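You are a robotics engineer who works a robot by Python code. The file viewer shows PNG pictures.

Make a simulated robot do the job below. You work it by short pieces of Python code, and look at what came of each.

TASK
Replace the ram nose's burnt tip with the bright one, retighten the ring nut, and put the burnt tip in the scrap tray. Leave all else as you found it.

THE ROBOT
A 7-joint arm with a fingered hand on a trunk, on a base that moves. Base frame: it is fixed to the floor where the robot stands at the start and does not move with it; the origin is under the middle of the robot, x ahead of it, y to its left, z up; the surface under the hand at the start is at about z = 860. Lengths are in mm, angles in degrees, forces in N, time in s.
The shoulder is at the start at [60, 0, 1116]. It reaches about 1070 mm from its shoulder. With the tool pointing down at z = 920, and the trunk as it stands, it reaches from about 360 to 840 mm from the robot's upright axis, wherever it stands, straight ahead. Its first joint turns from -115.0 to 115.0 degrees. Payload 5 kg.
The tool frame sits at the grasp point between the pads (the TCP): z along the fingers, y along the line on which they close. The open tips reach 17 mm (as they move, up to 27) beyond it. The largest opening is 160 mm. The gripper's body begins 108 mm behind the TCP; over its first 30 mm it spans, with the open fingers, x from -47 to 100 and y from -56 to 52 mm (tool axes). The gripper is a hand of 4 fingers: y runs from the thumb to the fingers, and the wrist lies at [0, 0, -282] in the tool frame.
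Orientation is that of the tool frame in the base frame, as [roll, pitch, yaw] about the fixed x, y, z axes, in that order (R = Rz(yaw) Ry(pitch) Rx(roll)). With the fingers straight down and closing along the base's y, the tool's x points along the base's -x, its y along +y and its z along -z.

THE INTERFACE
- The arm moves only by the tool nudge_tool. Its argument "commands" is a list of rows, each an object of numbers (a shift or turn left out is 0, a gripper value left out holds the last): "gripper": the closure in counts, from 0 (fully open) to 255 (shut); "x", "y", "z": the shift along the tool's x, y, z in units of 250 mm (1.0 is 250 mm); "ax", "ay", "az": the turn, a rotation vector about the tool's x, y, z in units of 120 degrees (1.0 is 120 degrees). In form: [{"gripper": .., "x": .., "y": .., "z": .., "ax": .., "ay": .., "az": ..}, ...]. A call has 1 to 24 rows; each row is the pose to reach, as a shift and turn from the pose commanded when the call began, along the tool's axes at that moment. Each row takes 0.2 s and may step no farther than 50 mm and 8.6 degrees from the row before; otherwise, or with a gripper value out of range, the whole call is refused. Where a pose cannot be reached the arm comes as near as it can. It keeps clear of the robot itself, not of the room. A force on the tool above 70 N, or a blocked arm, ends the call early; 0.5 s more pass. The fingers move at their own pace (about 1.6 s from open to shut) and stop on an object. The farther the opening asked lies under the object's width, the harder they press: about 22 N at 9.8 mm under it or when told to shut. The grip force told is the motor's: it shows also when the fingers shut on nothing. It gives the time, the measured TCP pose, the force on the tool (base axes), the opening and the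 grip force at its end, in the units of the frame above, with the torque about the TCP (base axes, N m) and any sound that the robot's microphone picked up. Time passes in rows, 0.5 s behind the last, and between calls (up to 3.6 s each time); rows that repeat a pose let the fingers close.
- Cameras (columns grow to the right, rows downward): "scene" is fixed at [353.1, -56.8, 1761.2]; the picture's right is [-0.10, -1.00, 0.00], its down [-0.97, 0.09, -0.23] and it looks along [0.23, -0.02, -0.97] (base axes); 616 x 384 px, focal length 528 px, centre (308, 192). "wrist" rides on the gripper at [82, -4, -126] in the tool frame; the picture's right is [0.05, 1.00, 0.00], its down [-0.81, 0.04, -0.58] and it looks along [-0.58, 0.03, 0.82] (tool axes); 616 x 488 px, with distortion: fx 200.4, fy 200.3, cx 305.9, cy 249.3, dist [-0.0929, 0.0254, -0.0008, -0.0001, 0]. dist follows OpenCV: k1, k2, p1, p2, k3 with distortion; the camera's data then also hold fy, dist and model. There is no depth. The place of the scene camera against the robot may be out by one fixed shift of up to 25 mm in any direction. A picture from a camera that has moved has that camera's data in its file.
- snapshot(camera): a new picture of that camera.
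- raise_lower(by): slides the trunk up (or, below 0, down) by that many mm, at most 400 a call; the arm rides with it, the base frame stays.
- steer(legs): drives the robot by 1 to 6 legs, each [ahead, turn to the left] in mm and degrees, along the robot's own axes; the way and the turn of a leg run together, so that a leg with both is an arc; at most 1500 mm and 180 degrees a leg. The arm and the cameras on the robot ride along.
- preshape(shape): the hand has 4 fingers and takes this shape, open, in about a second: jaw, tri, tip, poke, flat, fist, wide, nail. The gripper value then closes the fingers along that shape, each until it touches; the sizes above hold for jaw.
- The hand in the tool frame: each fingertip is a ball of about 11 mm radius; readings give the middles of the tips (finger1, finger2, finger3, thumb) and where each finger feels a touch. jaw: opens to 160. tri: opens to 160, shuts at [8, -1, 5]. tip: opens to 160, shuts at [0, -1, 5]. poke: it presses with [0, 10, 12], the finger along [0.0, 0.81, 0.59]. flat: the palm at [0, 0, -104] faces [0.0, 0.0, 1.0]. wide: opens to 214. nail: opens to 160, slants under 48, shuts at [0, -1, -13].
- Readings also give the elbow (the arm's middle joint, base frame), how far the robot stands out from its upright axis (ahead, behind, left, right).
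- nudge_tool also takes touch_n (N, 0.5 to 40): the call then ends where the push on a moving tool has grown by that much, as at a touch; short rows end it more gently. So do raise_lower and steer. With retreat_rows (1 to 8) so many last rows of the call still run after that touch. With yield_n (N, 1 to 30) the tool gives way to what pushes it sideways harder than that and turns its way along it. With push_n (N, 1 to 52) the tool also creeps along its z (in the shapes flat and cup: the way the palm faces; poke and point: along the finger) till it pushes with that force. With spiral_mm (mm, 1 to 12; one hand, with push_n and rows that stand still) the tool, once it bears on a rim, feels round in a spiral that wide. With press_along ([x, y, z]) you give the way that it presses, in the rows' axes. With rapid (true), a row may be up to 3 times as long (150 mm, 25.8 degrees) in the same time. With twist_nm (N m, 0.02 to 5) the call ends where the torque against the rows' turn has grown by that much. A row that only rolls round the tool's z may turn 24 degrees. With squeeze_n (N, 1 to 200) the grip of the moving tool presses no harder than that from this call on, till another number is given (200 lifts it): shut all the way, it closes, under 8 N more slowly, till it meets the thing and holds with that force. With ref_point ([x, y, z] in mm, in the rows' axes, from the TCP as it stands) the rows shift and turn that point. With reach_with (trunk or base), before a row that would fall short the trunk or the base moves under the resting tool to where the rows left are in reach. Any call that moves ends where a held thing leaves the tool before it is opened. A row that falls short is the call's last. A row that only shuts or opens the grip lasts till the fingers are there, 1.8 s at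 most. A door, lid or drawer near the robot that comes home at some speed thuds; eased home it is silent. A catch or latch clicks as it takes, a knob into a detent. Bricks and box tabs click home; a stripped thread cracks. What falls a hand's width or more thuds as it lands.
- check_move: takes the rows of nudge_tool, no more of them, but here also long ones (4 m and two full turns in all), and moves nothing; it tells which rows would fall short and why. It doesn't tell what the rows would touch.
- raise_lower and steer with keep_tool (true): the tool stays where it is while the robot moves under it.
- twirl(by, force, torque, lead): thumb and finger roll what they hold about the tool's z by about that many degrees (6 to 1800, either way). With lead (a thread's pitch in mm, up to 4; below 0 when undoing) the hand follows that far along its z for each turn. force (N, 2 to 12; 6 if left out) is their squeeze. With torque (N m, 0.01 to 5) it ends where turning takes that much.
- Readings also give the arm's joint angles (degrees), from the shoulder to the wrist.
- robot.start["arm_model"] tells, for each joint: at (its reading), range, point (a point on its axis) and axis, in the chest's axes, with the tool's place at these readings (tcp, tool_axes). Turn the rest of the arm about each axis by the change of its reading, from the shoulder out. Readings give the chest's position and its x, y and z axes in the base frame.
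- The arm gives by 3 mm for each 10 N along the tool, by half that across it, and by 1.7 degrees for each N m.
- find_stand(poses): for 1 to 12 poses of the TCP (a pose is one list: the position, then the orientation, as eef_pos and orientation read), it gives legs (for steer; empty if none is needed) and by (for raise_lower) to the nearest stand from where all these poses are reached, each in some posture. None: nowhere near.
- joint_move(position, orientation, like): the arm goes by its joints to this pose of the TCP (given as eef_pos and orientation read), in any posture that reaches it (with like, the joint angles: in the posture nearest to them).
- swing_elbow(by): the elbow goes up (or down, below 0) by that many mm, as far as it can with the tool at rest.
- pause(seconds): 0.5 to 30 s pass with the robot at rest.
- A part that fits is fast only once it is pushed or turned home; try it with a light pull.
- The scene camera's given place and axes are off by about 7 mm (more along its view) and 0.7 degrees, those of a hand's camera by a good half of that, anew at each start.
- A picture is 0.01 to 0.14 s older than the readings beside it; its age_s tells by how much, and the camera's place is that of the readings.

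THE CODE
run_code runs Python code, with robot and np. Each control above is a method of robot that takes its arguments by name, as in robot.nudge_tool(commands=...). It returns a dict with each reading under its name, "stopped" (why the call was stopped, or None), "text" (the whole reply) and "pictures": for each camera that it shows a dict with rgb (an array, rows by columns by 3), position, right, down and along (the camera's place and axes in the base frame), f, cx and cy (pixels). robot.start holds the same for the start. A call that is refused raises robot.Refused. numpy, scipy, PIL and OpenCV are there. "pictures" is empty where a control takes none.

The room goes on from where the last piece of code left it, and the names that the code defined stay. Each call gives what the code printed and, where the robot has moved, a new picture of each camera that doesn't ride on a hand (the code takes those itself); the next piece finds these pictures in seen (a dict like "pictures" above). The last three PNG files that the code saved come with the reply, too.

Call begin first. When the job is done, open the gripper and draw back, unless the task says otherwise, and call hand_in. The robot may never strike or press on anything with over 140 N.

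Request:
begin()

```text
The code runs in /workdir/runs/start0.
clock: 0.0
eef_pos: [498.5, -217.7, 1081.6]
orientation: [180.0, 0.1, -179.9]
contact_force: [-0.3, -0.3, 0.6]
wrist_torque: [0.0, -0.02, 0.02]
grip_width: 159.9
grip_force: 0.0
shape: jaw
fingertips: [[31.1, 90.1, 6.9], [-0.2, 89.5, 7.0], [-30.0, 89.7, 6.8], [0.2, -92.5, 3.4]]
joint angles: [25.6, 11.4, -1.1, 102.8, -21.6, 77.7, -138.7]
elbow: [166.1, -52.1, 1485.3]
trunk travel left (down, up): [-725.0, 265.0]
robot x, y, heading: [-0.7, -1.9, 0.3]
stands out: [565.0, 302.0, 345.0, 345.0]
chest position: [-0.0, -0.4, 1115.7]
chest axes: [[1.0, 0.0, 0.0], [0.0, 1.0, 0.0], [0.0, 0.0, 1.0]]
at 0 s; pictures: scene
```

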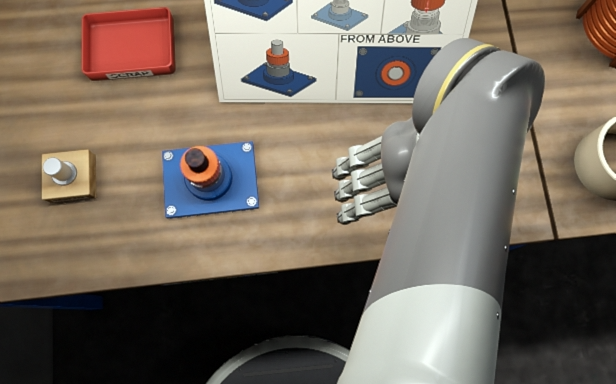

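```python
from PIL import Image
import cv2, json
print(robot.start.keys())
print(robot.start['arm_model'])
def save(p,name,scale=2,crop=None):
    im=Image.fromarray(p['rgb'] if isinstance(p,dict) else p)
    if crop: im=im.crop(crop)
    im=im.resize((int(im.width*scale),int(im.height*scale)),Image.LANCZOS)
    im.save(name)
s=robot.snapshot(camera='scene'); w=robot.snapshot(camera='wrist')
print(s['text']); print(w['text'])
print({k:v for k,v in w['pictures']['wrist'].items() if k!='rgb'})
print({k:v for k,v in s['pictures']['scene'].items() if k!='rgb'})
save(s['pictures']['scene'],'s.png',2.5)
save(w['pictures']['wrist'],'w.png',2)
```

```text
dict_keys(['stopped', 'text', 'clock', 'eef_pos', 'orientation', 'contact_force', 'wrist_torque', 'grip_width', 'grip_force', 'shape', 'fingertips', 'joint angles', 'elbow', 'trunk travel left (down, up)', 'robot x, y, heading', 'stands out', 'chest position', 'chest axes', 'pictures', 'arm_model'])
{'at': [25.56, 11.42, -1.13, 102.77, -21.63, 77.69, -138.69], 'range': [[-112.0, 112.0], [-18.0, 155.0], [-147.0, 147.0], [2.0, 147.0], [-164.0, 164.0], [-164.0, 164.0], [-172.0, 172.0]], 'point': [[60.0, 0.0, -99.9], [60.0, 0.0, 0.1], [80.7, -9.9, 113.8], [163.7, -50.5, 371.5], [280.7, -109.3, 356.0], [498.4, -219.1, 246.5], [498.5, -219.1, 176.5]], 'axis': [[0.0, 0.0, -1.0], [0.4315, 0.9021, 0.0], [0.1786, -0.0854, 0.9802], [0.4488, 0.8936, -0.0039], [0.8145, -0.4109, -0.4097], [0.6513, 0.5715, -0.4992], [0.0009, 0.0007, -1.0]], 'slides': [False, False, False, False, False, False, False], 'tcp': [498.6, -218.9, -35.2], 'tool_axes': [[-1.0, 0.0008, -0.0009], [0.0008, 1.0, 0.0007], [0.0009, 0.0007, -1.0]]}
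taken
taken
{'position': array([ 417. , -223.5, 1206.7]), 'right': array([-4.920e-02,  9.988e-01,  1.000e-04]), 'down': array([0.8146, 0.04  , 0.5787]), 'along': array([ 0.578 ,  0.0286, -0.8156]), 'f': 200.4, 'cx': 305.9, 'cy': 249.3, 'fy': 200.3, 'dist': array([-0.0929,  0.0254, -0.0008, -0.0001,  0.    ]), 'model': 'radial', 'age_s': 0.051}
{'position': array([ 353.1,  -56.8, 1761.2]), 'right': array([-0.0972, -0.9953,  0.    ]), 'down': array([-0.9684,  0.0946, -0.2307]), 'along': array([ 0.2296, -0.0224, -0.973 ]), 'f': 527.5, 'cx': 308.0, 'cy': 192.0, 'age_s': 0.078}
at 0 s; pictures: s.png, w.png
```

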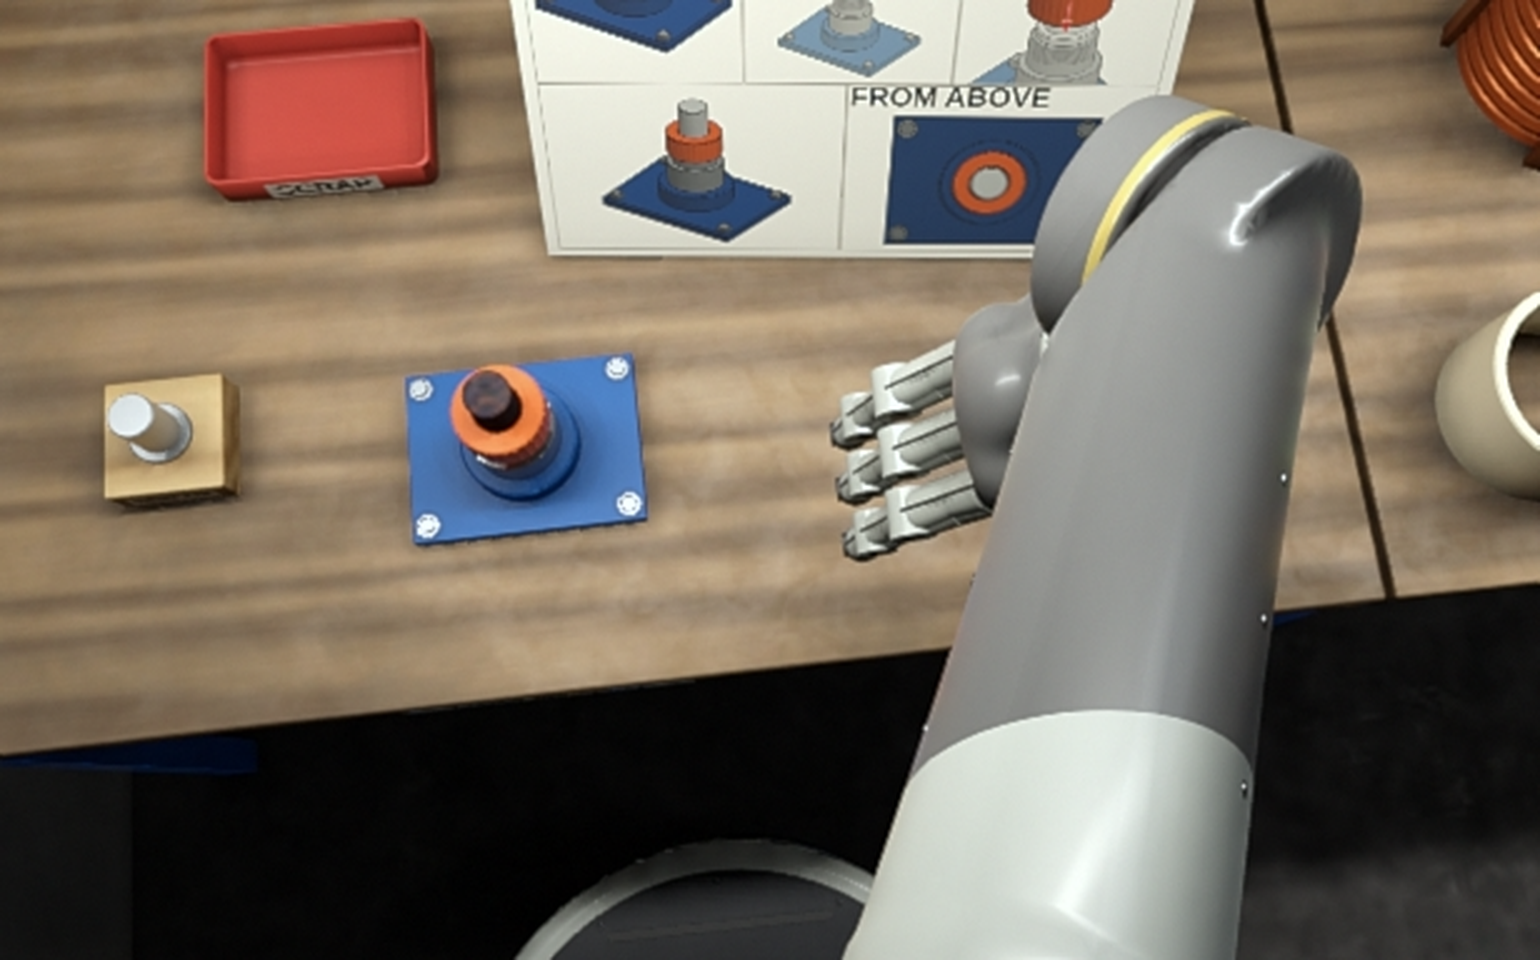

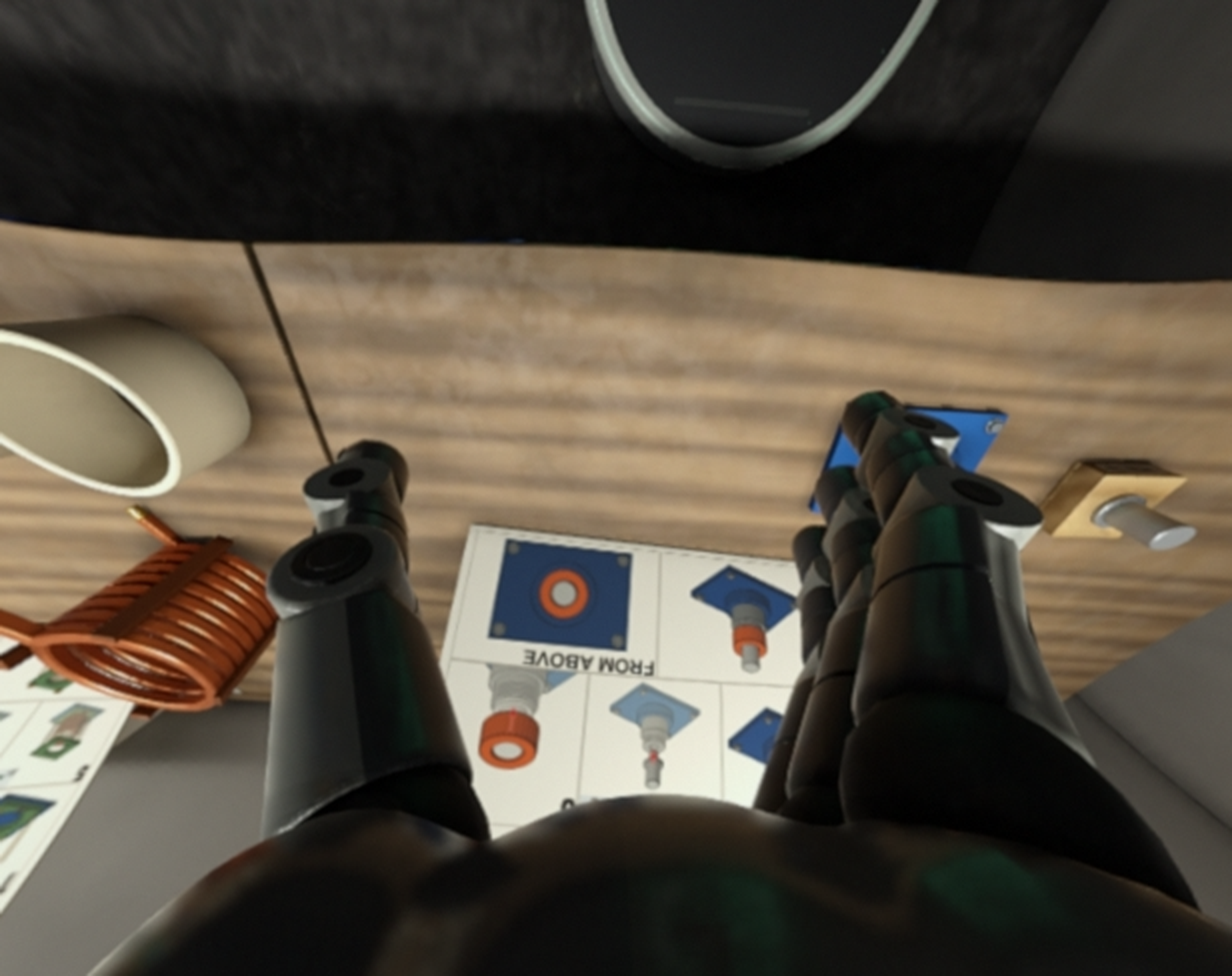

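```python
from scipy.spatial.transform import Rotation as Rot
S={'r':robot.start}
def upd(r):
    if 'eef_pos' in r: S['r']=r
    return r
def pose():
    r=S['r']; return np.array(r['eef_pos'],float), Rot.from_euler('xyz',r['orientation'],degrees=True)
CMD={'p':pose()[0],'R':pose()[1]}
def brief(r):
    keys=['clock','eef_pos','orientation','contact_force','wrist_torque','grip_width','grip_force','stopped']
    print({k:r.get(k) for k in keys})
    ex=[l for l in r['text'].split('\n') if not any(l.startswith(k) for k in keys+['shape','fingertips','joint angles','elbow','trunk travel','robot x','stands out','chest'])]
    if ex: print('  |',' / '.join(ex))
RD=Rot.from_euler('xyz',[180,0,180],degrees=True)
def Rdown(yaw=0,tilt=0):
    # yaw about base z; tilt>0 points fingers toward (yawed) +x
    return Rot.from_euler('z',yaw,degrees=True)*Rot.from_euler('y',-tilt,degrees=True)*RD
def mkrows(p0,R0,p1,R1,step=40,astep=7.5,grip=None,nmin=1):
    d=R0.inv().apply(np.array(p1,float)-p0); rv=(R0.inv()*R1).as_rotvec(degrees=True)
    n=int(max(nmin,np.ceil(np.linalg.norm(d)/step),np.ceil(np.linalg.norm(rv)/astep)))
    rows=[]
    for i in range(1,n+1):
        a=i/n
        row=dict(x=d[0]*a/250,y=d[1]*a/250,z=d[2]*a/250,ax=rv[0]*a/120,ay=rv[1]*a/120,az=rv[2]*a/120)
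        row={k:float(v) for k,v in row.items()}
        if grip is not None: row['gripper']=grip
        rows.append(row)
    return rows
def go(p=None,R=None,step=40,astep=7.5,grip=None,hold=0,quiet=False,fromcmd=False,**kw):
    p0,R0=(CMD['p'],CMD['R']) if fromcmd else pose()
    p1=p0 if p is None else np.array(p,float); R1=R0 if R is None else R
    rows=mkrows(p0,R0,p1,R1,step,astep,grip)
    if len(rows)+hold>24:
        pm=(p0+p1)/2; Rm=R0*Rot.from_rotvec((R0.inv()*R1).as_rotvec()/2)
        r=go(pm,Rm,step,astep,grip,0,True,fromcmd,**kw)
        if r['stopped']: brief(r); return r
        return go(p1,R1,step,astep,grip,hold,quiet,fromcmd,**kw)
    rows+= [rows[-1]]*hold
    r=upd(robot.nudge_tool(commands=rows,**kw))
    if r['stopped']: CMD['p'],CMD['R']=pose()
    else: CMD['p'],CMD['R']=p1,R1
    if not quiet: brief(r)
    return r
def snap(cam='wrist'):
    return robot.snapshot(camera=cam)['pictures'][cam]
def KD(p):
    K=np.array([[p['f'],0,p['cx']],[0,p.get('fy',p['f']),p['cy']],[0,0,1.]]); D=np.array(p.get('dist',np.zeros(5)),float)
    return K,D
def camR(p):
    M=np.array([p['right'],p['down'],p['along']],float)
    U,_,Vt=np.linalg.svd(M); return U@Vt
def ray(p,u,v):
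    K,D=KD(p)
    xy=cv2.undistortPointsIter(np.array([[[u,v]]],float),K,D,None,None,(3,100,1e-9))[0,0]
    d=camR(p).T@np.array([xy[0],xy[1],1]); return np.array(p['position'],float),d/np.linalg.norm(d)
def onz(p,u,v,z):
    o,d=ray(p,u,v); return o+d*(z-o[2])/d[2]
def proj(p,X):
    K,D=KD(p); X=np.atleast_2d(np.array(X,float))
    Xc=(X-np.array(p['position']))@camR(p).T
    return cv2.projectPoints(Xc,np.zeros(3),np.zeros(3),K,D)[0][:,0]
def virt(p,target,f=900,size=(900,900),up=(0,0,1)):
    # undistorted upright virtual view toward a point
    o=np.array(p['position'],float); a=np.array(target,float)-o; a/=np.linalg.norm(a)
    r=np.cross(a,up); r/=np.linalg.norm(r); d=np.cross(a,r)
    W,H=size; uu,vv=np.meshgrid(np.arange(W),np.arange(H))
    dirs=a+((uu-W/2)/f)[...,None]*r+((vv-H/2)/f)[...,None]*d
    uv=proj(p,o+dirs.reshape(-1,3)*100).reshape(H,W,2).astype(np.float32)
    im=cv2.remap(p['rgb'],uv[...,0],uv[...,1],cv2.INTER_CUBIC)
    return dict(rgb=im,position=o,right=r,down=d,along=a,f=f,cx=W/2,cy=H/2)
sc0=s['pictures']['scene']
for n,(u,v,z) in dict(nose=(210,180,865),block=(68,176,880),tray=(128,45,865),cardL=(219,102,860),cardR=(435,102,860)).items(): print(n,onz(sc0,u,v,z))
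r=go([520,-70,1120],Rdown(0,30))
w=snap(); v=virt(w,[800,-70,950],f=600,size=(1200,1000)); save(v,'v.png',1); save(w,'w.png',1.5)
```

```text
nose [602.85202362  91.68007101 865.        ]
block [629.68611604 333.20049001 880.        ]
tray [878.4056629  230.03454173 865.        ]
cardL [750.03901872  68.07303728 860.        ]
cardR [ 711.61651272 -325.29545739  860.        ]
{'clock': 1.3, 'eef_pos': [523.1, -70.5, 1117.6], 'orientation': [-179.9, 29.9, 179.5], 'contact_force': [0.2, 0.9, 0.4], 'wrist_torque': [0.02, -0.01, 0.02], 'grip_width': 159.9, 'grip_force': 0.0, 'stopped': None}
  | joints allow a turn about the tool's z of: [310.0, -70.0]
at 1 s; pictures: scene, v.png, w.png
```

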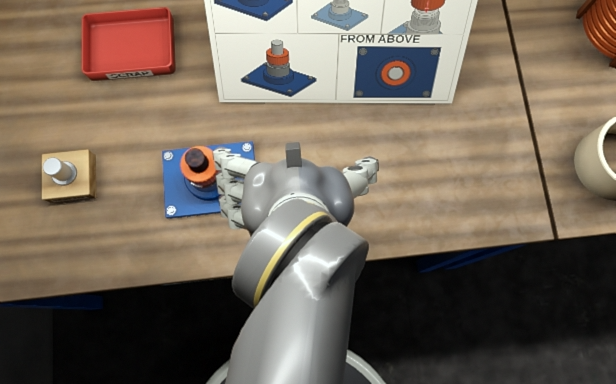

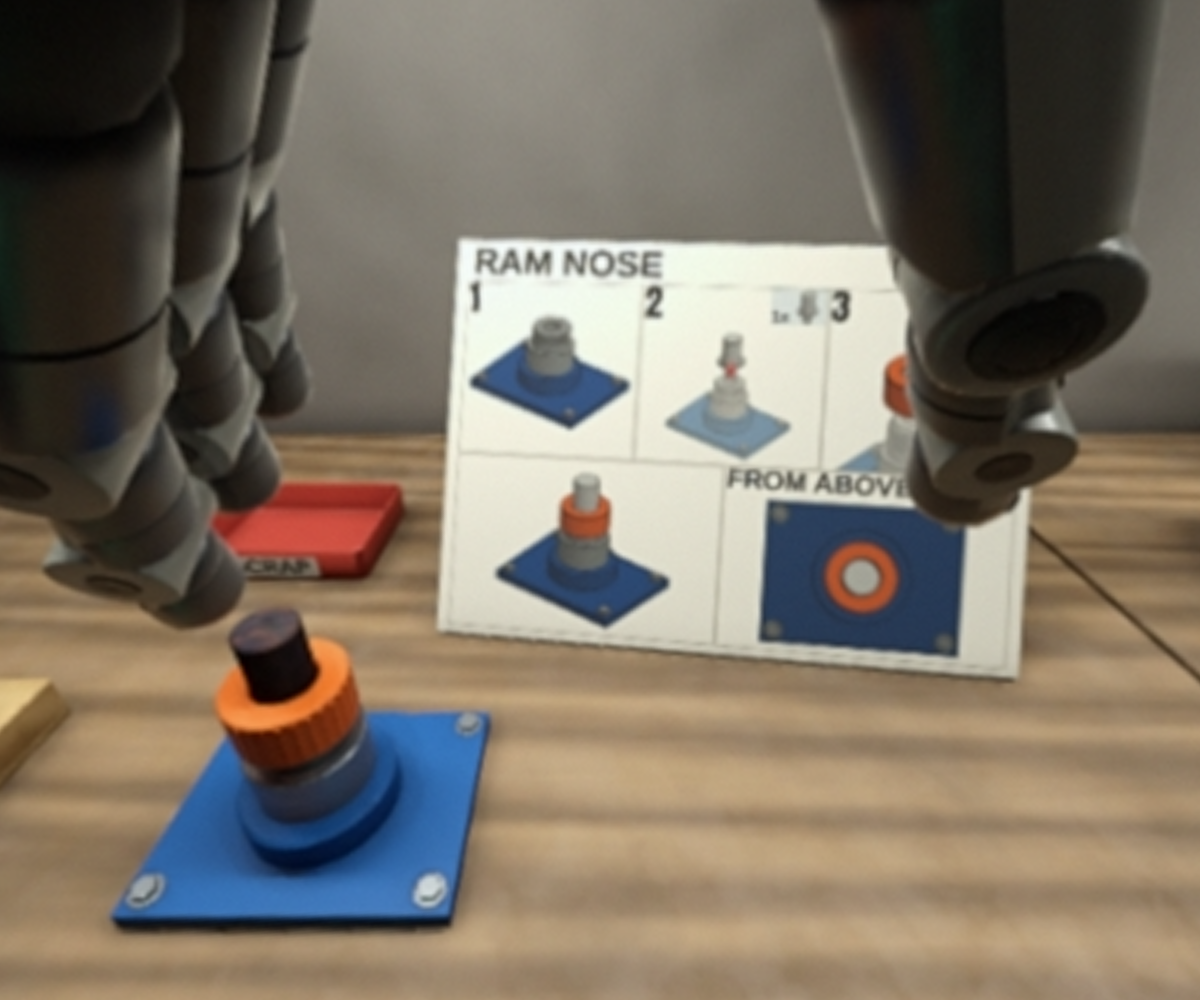

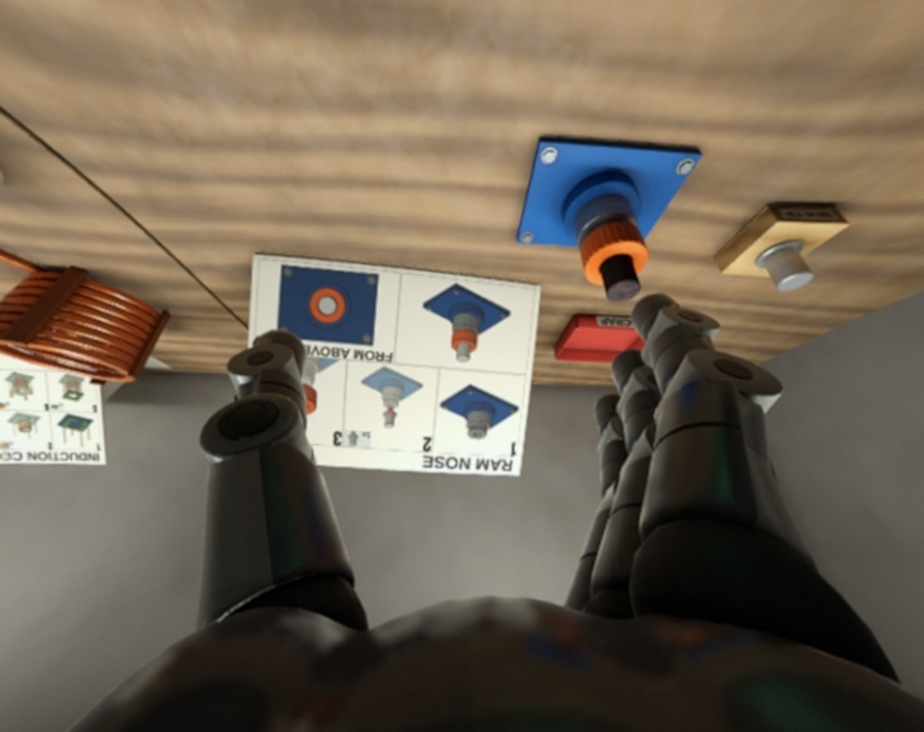

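```python
W1=w
r=go([690,-150,1100],Rdown(0,35))
w=snap(); W2=w; v=virt(w,[800,-140,980],f=700,size=(1300,1000)); save(v,'v.png',1)
```

```text
{'clock': 2.8, 'eef_pos': [688.3, -150.0, 1101.0], 'orientation': [179.9, 35.0, -179.7], 'contact_force': [0.0, -0.8, 0.1], 'wrist_torque': [0.05, 0.01, -0.01], 'grip_width': 159.9, 'grip_force': 0.1, 'stopped': None}
  | joints allow a turn about the tool's z of: [360.0, -90.0]
at 3 s; pictures: scene, v.png
```

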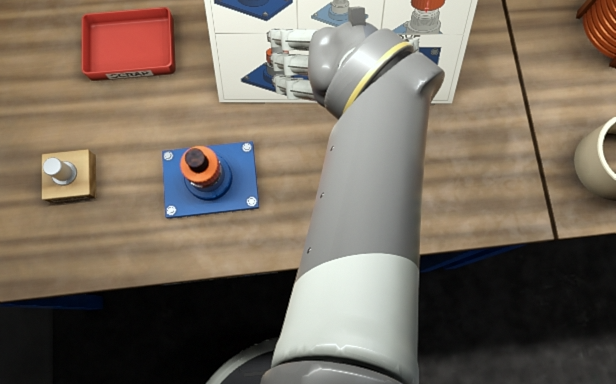

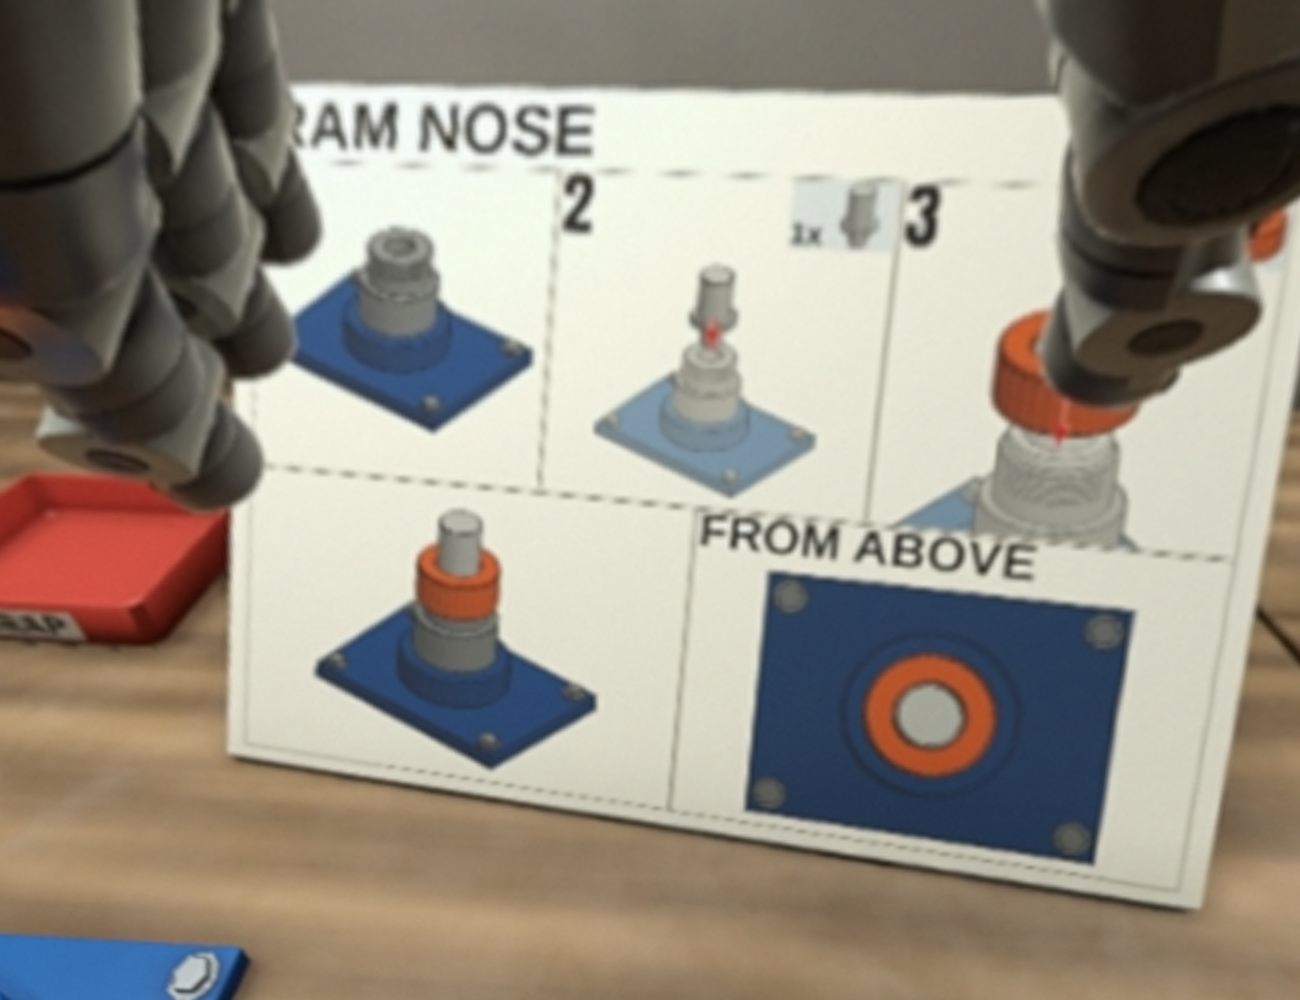

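```python
def tri(obs):
    A=np.zeros((3,3)); b=np.zeros(3)
    rs=[ray(*o) for o in obs]
    for o,d in rs:
        M=np.eye(3)-np.outer(d,d); A+=M; b+=M@o
    X=np.linalg.solve(A,b)
    return X,[round(float(np.linalg.norm(np.cross(X-o,d))),1) for o,d in rs]
v1=virt(W1,[800,-70,950],f=600,size=(1200,1000))
print('burnt top',tri([(v1,266,632),(sc0,487/2.5,390/2.5)]))
print('bright top',tri([(W1,795/1.5,281/1.5),(sc0,130/2.5,414/2.5)]))
print('bolt',tri([(v1,430,888),(sc0,629/2.5,503/2.5)]))
print('bolt',tri([(v1,146,888),(sc0,427/2.5,526/2.5)]))
r=go([560,-60,1100],Rdown(0,10),quiet=True)
r=go([590,95,1070],Rdown(0,0))
w=snap(); W3=w; v=virt(w,[603,92,930],f=1000,size=(1000,1000)); V3=v; save(v,'v.png',1); save(w,'w.png',1.5)
```

```text
burnt top (array([610.78459011,  92.89524904, 983.11003536]), [0.6, 0.6])
bright top (array([632.11440837, 336.09087863, 933.53852949]), [1.1, 1.1])
bolt (array([564.13506747,  21.89766503, 842.4254764 ]), [2.2, 2.2])
bolt (array([557.41482641, 164.4697342 , 855.378827  ]), [0.2, 0.2])
{'clock': 5.4, 'eef_pos': [587.4, 96.3, 1069.8], 'orientation': [-179.8, -0.3, -179.6], 'contact_force': [0.6, 0.5, 0.1], 'wrist_torque': [0.01, -0.01, 0.01], 'grip_width': 159.9, 'grip_force': 0.1, 'stopped': None}
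  | joints allow a turn about the tool's z of: [360.0, -80.0]
at 5 s; pictures: scene, v.png, w.png
```

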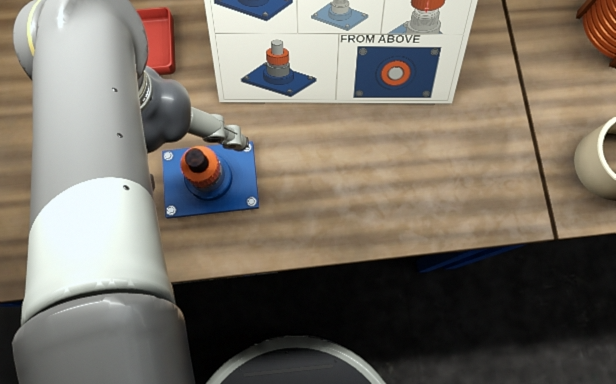

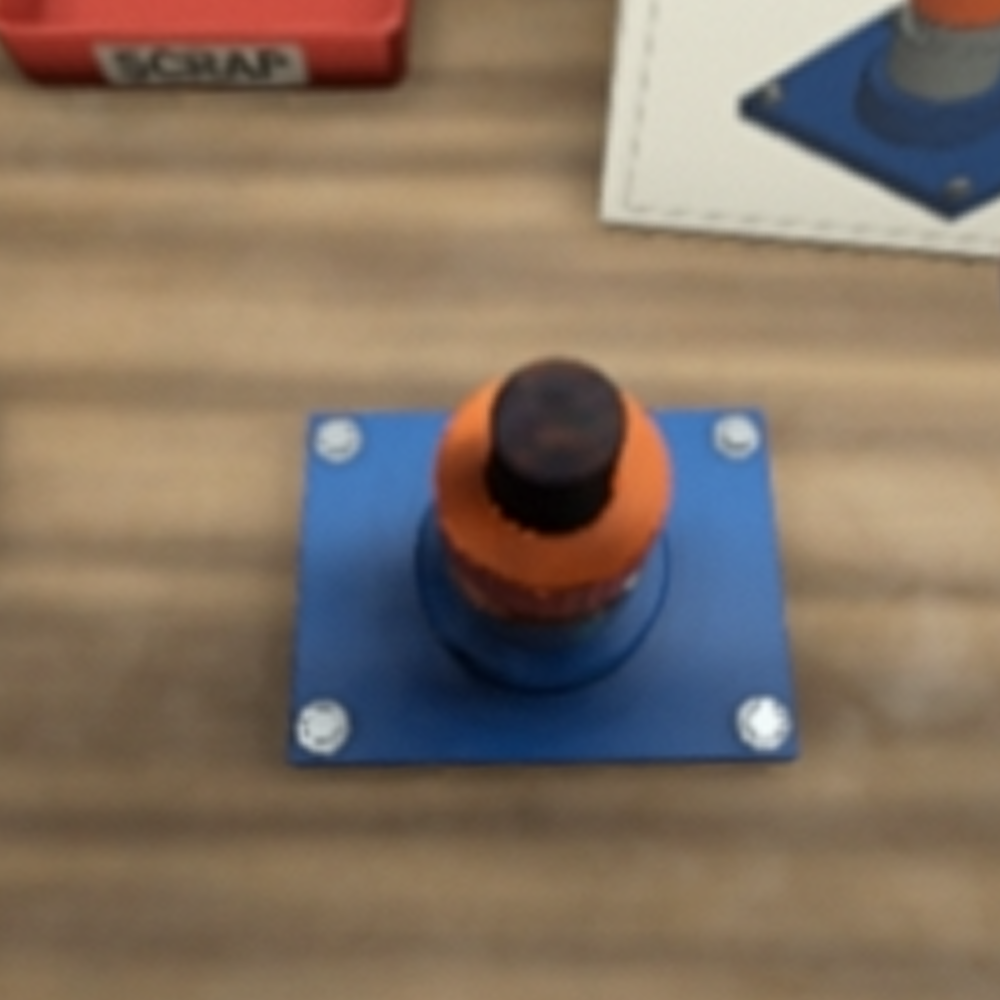

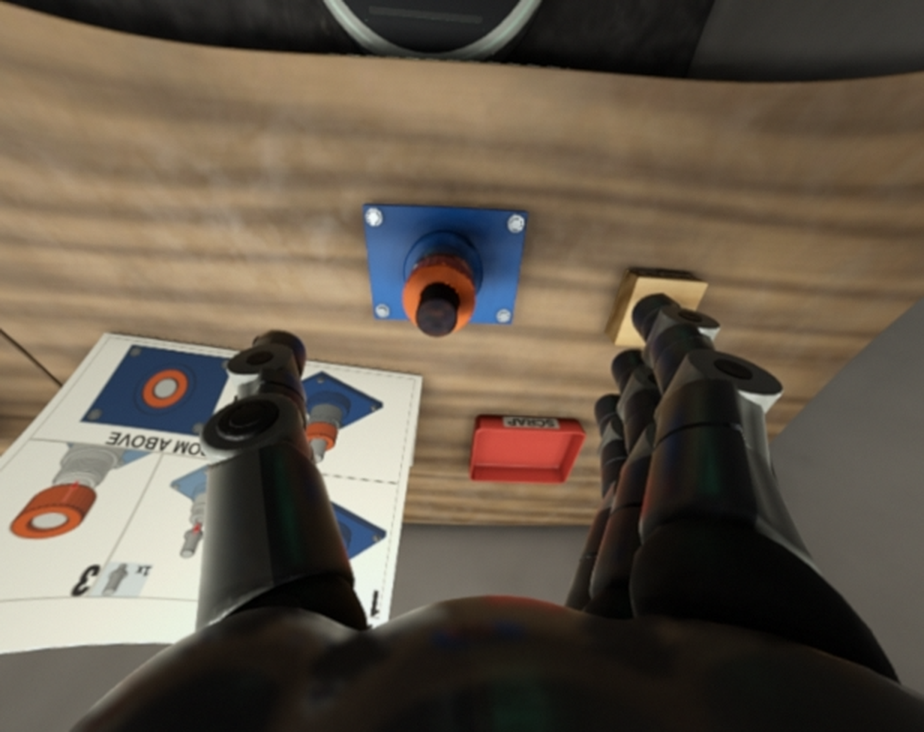

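```python
VIEWS=[]
def shot(tag=''):
    robot.pause(seconds=0.5); r=upd(robot.pause(seconds=0.5)); w=snap(); p,R=pose()
    w['tp']=p; w['tR']=R; w['tag']=tag; VIEWS.append(w); return w
shot('a')
for yaw,pos in [(60,[605,92,1045]),(0,[605,92,1030]),(-60,[605,92,1045]),(-120,[605,92,1045]),(-180,[605,92,1045])]:
    r=go(pos,Rdown(yaw),astep=8,quiet=True); print(r['eef_pos'],r['orientation'],r['joint angles'],r['stopped'])
    shot(str(yaw))
ims=[virt(w,[605,92,900],f=600,size=(500,500),up=(1,0,0))['rgb'] for w in VIEWS]
save(np.vstack([np.hstack(ims[:3]),np.hstack(ims[3:6])]),'m.png',1)
```

```text
[604.1, 91.2, 1045.5] [179.9, -0.1, -119.9] [4.1, 22.5, 17.3, 93.8, -28.7, 76.5, -156.5] None
[605.2, 91.5, 1029.4] [179.9, -0.2, 179.7] [-3.5, 22.9, 7.6, 94.6, -23.8, 74.0, -98.6] None
[604.1, 91.7, 1044.9] [180.0, -0.2, 120.0] [-11.4, 21.9, -2.3, 93.6, -20.4, 76.2, -42.6] None
[605.0, 90.4, 1045.6] [179.8, 0.2, 59.7] [-19.4, 22.3, -12.4, 93.6, -16.5, 76.2, 14.6] None
[603.8, 92.0, 1043.8] [-179.8, -0.3, -0.3] [-27.7, 23.1, -23.1, 94.0, -11.4, 76.2, 70.8] None
at 21 s; pictures: scene, m.png
```

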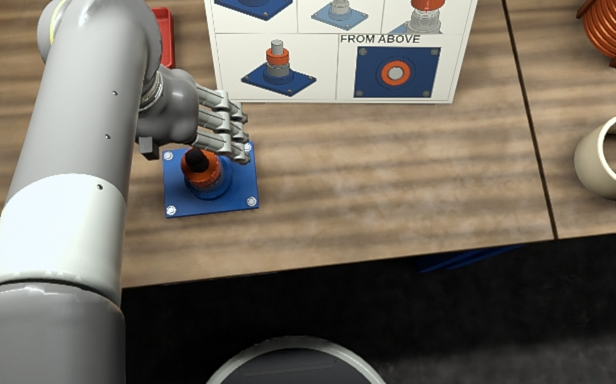

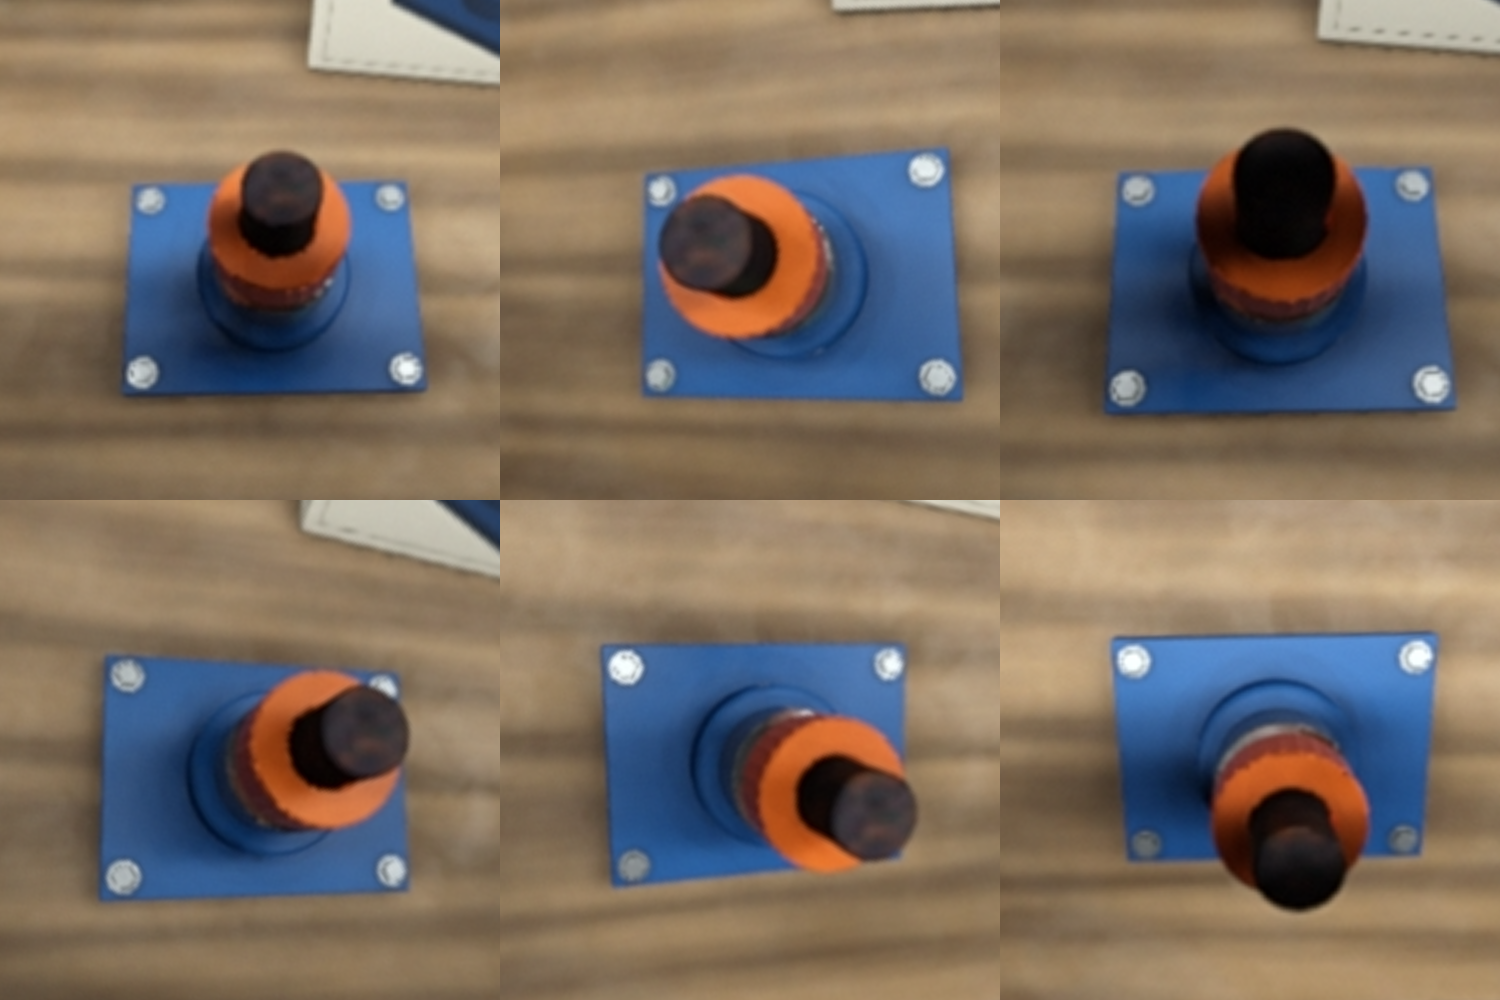

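```python
from scipy.optimize import least_squares
VV=[virt(w,[605,92,900],f=600,size=(500,500),up=(1,0,0)) for w in VIEWS[:6]]
obs={
0:dict(bTL=(150,200),bTR=(390,197),bBL=(142,371),bBR=(406,368),cTL=(134,185),cTR=(404,182),cBL=(123,393),cBR=(426,389),tip=(282,189),nut=(279,224)),
1:dict(bTL=(661,190),bTR=(926,170),bBL=(660,375),bBR=(937,377),cTL=(645,174),cTR=(947,148),cBL=(643,396),cBR=(963,400),tip=(706,243),nut=(741,257)),
2:dict(bTL=(1137,190),bTR=(1412,186),bBL=(1127,387),bBR=(1431,384),cTL=(1119,173),cTR=(1431,168),cBL=(1106,411),cBR=(1455,408),nut=(1281,219)),
3:dict(bTL=(127,675),bBL=(123,877),bBR=(392,871),cTL=(106,656),cTR=(399,674),cBL=(100,899),cBR=(409,889),tip=(364,732),nut=(326,749)),
4:dict(bTL=(625,667),bTR=(888,664),bBL=(633,865),cTL=(602,645),cTR=(905,644),cBL=(612,886),tip=(874,817),nut=(833,793)),
5:dict(bTL=(1132,661),bTR=(1415,657),bBL=(1146,844),bBR=(1403,839),cTL=(1113,637),cTR=(1437,632),cBL=(1128,860),cBR=(1420,853),tip=(1299,867),nut=(1291,820))}
OBS=[]
for i,o in obs.items():
    for k,(u,v) in o.items():
        OBS.append((VIEWS[i],k,ray(VV[i],u%500,v%500)[1]))
for k,(u,v) in dict(bBR=(430,888),bBL=(146,888),bTR=(468,722),tip=(266,632),cBL=(114,916),cTR=(490,714),cBR=(451,918)).items():
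    if 'tR' not in W1:
        W1['tR']=Rot.from_euler('xyz',[-179.9,29.9,179.5],degrees=True)
    OBS.append((W1,k,ray(v1,u,v)[1]))
def BA(OBS,prior=(3.0,0.3)):
    names=sorted({k for _,k,_ in OBS}); X0=[]
    for n in names:
        A=np.zeros((3,3)); b=np.zeros(3)
        for w,k,d in OBS:
            if k==n: M=np.eye(3)-np.outer(d,d); A+=M; b+=M@w['position']
        X0.append(np.linalg.solve(A,b))
    def res(x):
        dt=x[:3]; dR=Rot.from_rotvec(x[3:6],degrees=True); X=x[6:].reshape(-1,3); out=[]
        for w,k,d in OBS:
            o=w['position']+w['tR'].apply(dt); dd=(w['tR']*dR*w['tR'].inv()).apply(d)
            e=X[names.index(k)]-o; e/=np.linalg.norm(e); out+=list((e-dd)/0.002)
        return np.r_[out,x[:3]/prior[0],x[3:6]/prior[1]]
    sol=least_squares(res,np.r_[np.zeros(6),np.ravel(X0)],loss='soft_l1')
    cov=np.linalg.inv(sol.jac.T@sol.jac); sd=np.sqrt(np.diag(cov))
    print('cam',sol.x[:6].round(2),sd[:6].round(2),'rms',np.sqrt(np.mean(sol.fun**2)))
    P={n:sol.x[6+3*i:9+3*i] for i,n in enumerate(names)}
    for i,n in enumerate(names): print(n,P[n].round(1),sd[6+3*i:9+3*i].round(1),X0[i].round(1))
    return sol.x[:6],P
CAL,PTS=BA(OBS)
go([560,92,1060],Rdown(0),astep=8,quiet=True)
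r=go([500,92,1000],Rdown(0,35)); wa=shot('side')
save(virt(wa,[605,88,920],f=1000,size=(900,900)),'v.png',1)
```

```text
cam [-0.6  -1.32 -0.57 -0.16  0.09  0.19] [0.98 0.69 1.47 0.1  0.18 0.29] rms 0.8507408889339988
bBL [546.3 147.3 879.1] [0.6 0.4 2.3] [546.1 147.3 878.2]
bBR [547.2  10.  878.4] [0.5 0.6 2.2] [547.5  10.1 877.7]
bTL [643.5 148.1 878.5] [0.4 0.5 2.6] [643.4 148.6 877.7]
bTR [644.4  10.7 878.8] [0.6 0.5 2.3] [644.8  11.1 878.2]
cBL [535.6 157.3 875.7] [0.6 0.4 2.3] [535.4 157.4 874.9]
cBR [536.9  -1.4 873.3] [0.5 0.7 2.2] [537.1  -1.3 872.7]
cTL [653.9 158.3 875.8] [0.6 0.6 2.7] [653.9 158.8 874.9]
cTR [ 6.554e+02 -4.000e-01  8.749e+02] [0.8 0.5 2.4] [656.   -0.  874.1]
nut [595.5  78.4 963.4] [0.3 0.4 2.1] [595.7  78.6 962.6]
tip [594.9  79.1 998.8] [0.3 0.3 1.8] [595.1  79.2 998.2]
{'clock': 27.7, 'eef_pos': [509.9, 93.6, 1009.3], 'orientation': [179.7, 29.7, 179.9], 'contact_force': [-0.3, -0.2, -0.4], 'wrist_torque': [-0.01, 0.02, 0.07], 'grip_width': 159.9, 'grip_force': 0.0, 'stopped': None}
  | out of reach, approached as far as the arm can: row 5 (row 5: the arm would meet the robot's body; short by 13.0 mm and 5.0 degrees) / joints allow a turn about the tool's z of: [0.0, -360.0]
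at 29 s; pictures: scene, v.png
```

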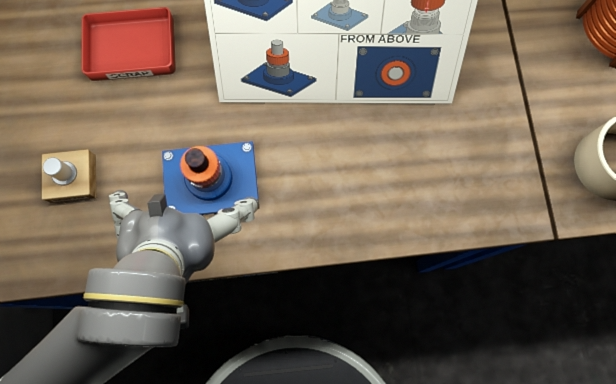

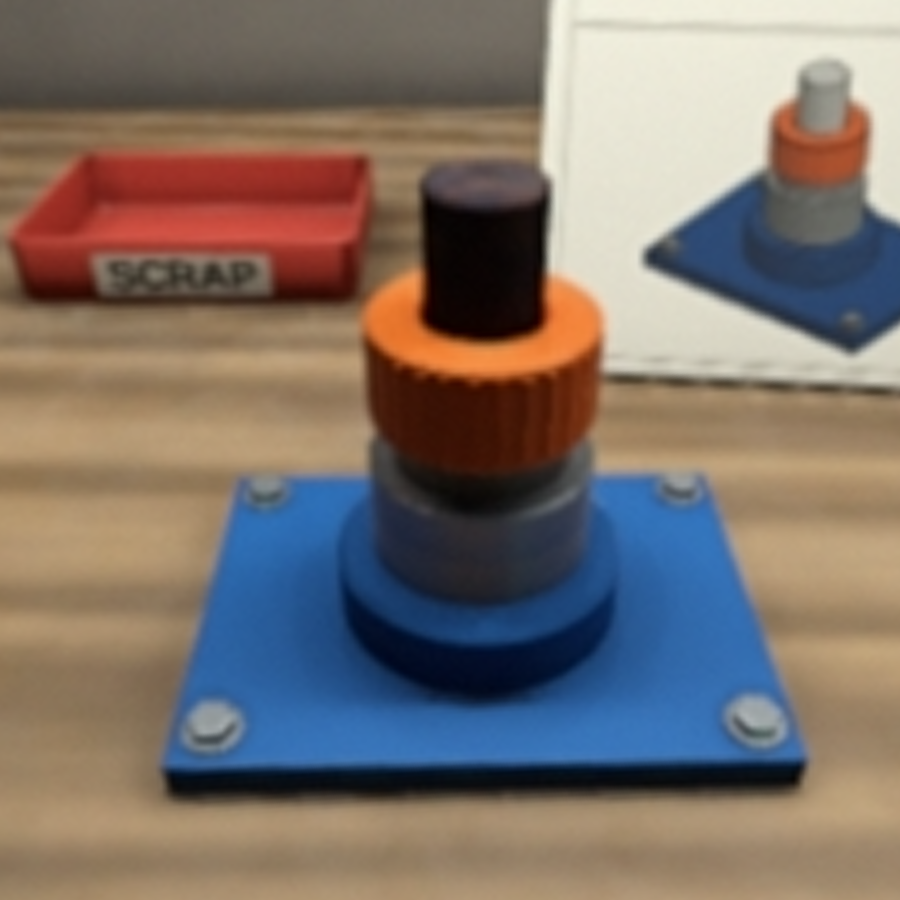

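```python
print(S['r']['joint angles'],S['r']['elbow'])
Va=virt(wa,[605,88,920],f=1000,size=(900,900))
for k,(u,v) in dict(bBR=(757,716),bBL=(212,722),bTR=(680,486),bTL=(265,490),tip=(485,184),nut=(483,323),cBL=(163,769),cBR=(807,761),cTL=(239,477),cTR=(703,474)).items():
    OBS.append((wa,k,ray(Va,u,v)[1]))
CAL,PTS=BA(OBS)
r=go([560,92,1090],Rdown(0),quiet=True); print(r['joint angles'],r['elbow'])
for yaw in (90,180,270,360):
    r=go([560,92,1090],Rdown(yaw),astep=8,quiet=True); print(r['joint angles'],r['elbow'],r['stopped'])
brief(r)
```

```text
[-75.8, 106.2, -122.9, 138.2, 51.8, 136.3, 168.8] [188.1, 359.4, 1028.5]
cam [-2.02 -1.54  0.13 -0.17  0.37  0.1 ] [0.87 0.57 0.87 0.1  0.16 0.13] rms 0.8425354223729971
bBL [546.1 147.4 877.7] [0.4 0.4 0.8] [546.  147.5 877.7]
bBR [547.3   9.7 877.2] [0.4 0.4 0.8] [547.4  10.  877.4]
bTL [643.4 148.3 877.1] [0.4 0.4 0.9] [643.4 148.8 877.4]
bTR [644.6  10.6 877.2] [0.4 0.4 0.9] [644.8  11.  877.9]
cBL [535.3 157.6 873.8] [0.4 0.4 0.9] [535.2 157.8 874. ]
cBR [537.   -1.5 872.3] [0.4 0.4 0.8] [537.1  -1.3 872.5]
cTL [653.8 158.5 874.5] [0.5 0.4 1.1] [653.9 159.  874.9]
cTR [ 6.555e+02 -4.000e-01  8.736e+02] [0.5 0.5 1. ] [656.   -0.  874.2]
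nut [595.5  78.7 964.2] [0.3 0.3 0.8] [595.7  78.9 963.5]
tip [595.  79. 999.] [0.3 0.3 0.8] [595.1  79.4 998.7]
[-62.1, 74.7, -112.3, 97.9, 15.7, 140.9, 173.1] [263.2, 306.6, 1233.8]
[-68.6, 54.4, -96.6, 98.8, 18.7, 109.7, 112.1] [209.7, 275.7, 1344.6] None
[-65.5, 30.8, -74.1, 98.2, 4.4, 89.4, 48.4] [179.2, 172.8, 1441.8] None
[-52.0, 19.4, -50.8, 98.6, -7.9, 82.3, -26.4] [178.7, 101.3, 1473.6] None
[-38.0, 15.4, -32.9, 98.7, -14.1, 80.9, -110.6] [180.4, 66.9, 1480.5] None
{'clock': 41.2, 'eef_pos': [559.0, 90.3, 1091.8], 'orientation': [179.9, 0.1, -179.8], 'contact_force': [0.2, 0.1, -0.5], 'wrist_torque': [0.03, 0.01, 0.0], 'grip_width': 159.9, 'grip_force': 0.2, 'stopped': None}
  | joints allow a turn about the tool's z of: [360.0, -60.0]
at 41 s; pictures: scene
```

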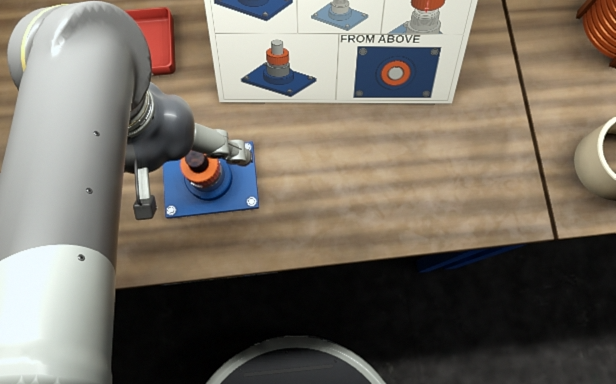

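```python
def fix(w):
    q=dict(w); R=w['tR']; dR=R*Rot.from_rotvec(CAL[3:],degrees=True)*R.inv()
    q['position']=w['position']+R.apply(CAL[:3])
    for k in ('right','down','along'): q[k]=dR.apply(w[k])
    return q
def circ(v,c,r,col=(0,255,0),img=None):
    img=v['rgb'] if img is None else img
    t=np.linspace(0,2*np.pi,48,endpoint=False); P=np.array(c)+np.c_[r*np.cos(t),r*np.sin(t),0*t]
    for u in proj(v,P): cv2.circle(img,(int(round(u[0])),int(round(u[1]))),1,col,-1)
NX,NY=595.3,78.9
v=virt(fix(wa),[NX,NY,940],f=1400,size=(800,900)); print(v['position'])
for z,r_ in [(999,15),(964,29),(938,29),(924,28),(895,39)]: circ(v,[NX,NY,z],r_)
save(v,'v.png',1)
r=go([600,320,1060],Rdown(0),quiet=True)
r=go([615,320,1010],Rdown(0)); wb0=shot('b0')
r=go([615,320,1010],Rdown(-90),quiet=True); wb1=shot('b1')
r=go([615,320,1010],Rdown(-170),quiet=True); wb2=shot('b2')
r=go([615,320,1010],Rdown(-90),quiet=True);r=go([615,320,1010],Rdown(0),quiet=True)
r=go([540,320,980],Rdown(0,30)); wb3=shot('b3')
VB=[virt(fix(w),[615,320,920],f=900,size=(600,600),up=(1,0,0)) for w in (wb0,wb1,wb2,wb3)]
save(np.vstack([np.hstack([VB[0]['rgb'],VB[1]['rgb']]),np.hstack([VB[2]['rgb'],VB[3]['rgb']])]),'m.png',1)
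```

```text
[ 378.22219083   87.26116961 1079.67839216]
{'clock': 43.9, 'eef_pos': [615.3, 317.9, 1010.7], 'orientation': [180.0, -0.2, -180.0], 'contact_force': [-0.2, 0.3, 0.0], 'wrist_torque': [0.01, -0.01, -0.02], 'grip_width': 159.9, 'grip_force': 0.2, 'stopped': None}
  | joints allow a turn about the tool's z of: [340.0, -90.0]
{'clock': 59.6, 'eef_pos': [540.8, 322.0, 979.1], 'orientation': [-179.9, 29.8, 179.8], 'contact_force': [0.4, 0.5, 0.6], 'wrist_torque': [0.0, 0.03, -0.03], 'grip_width': 159.9, 'grip_force': 0.1, 'stopped': None}
  | joints allow a turn about the tool's z of: [300.0, -150.0]
at 61 s; pictures: scene, v.png, m.png
```

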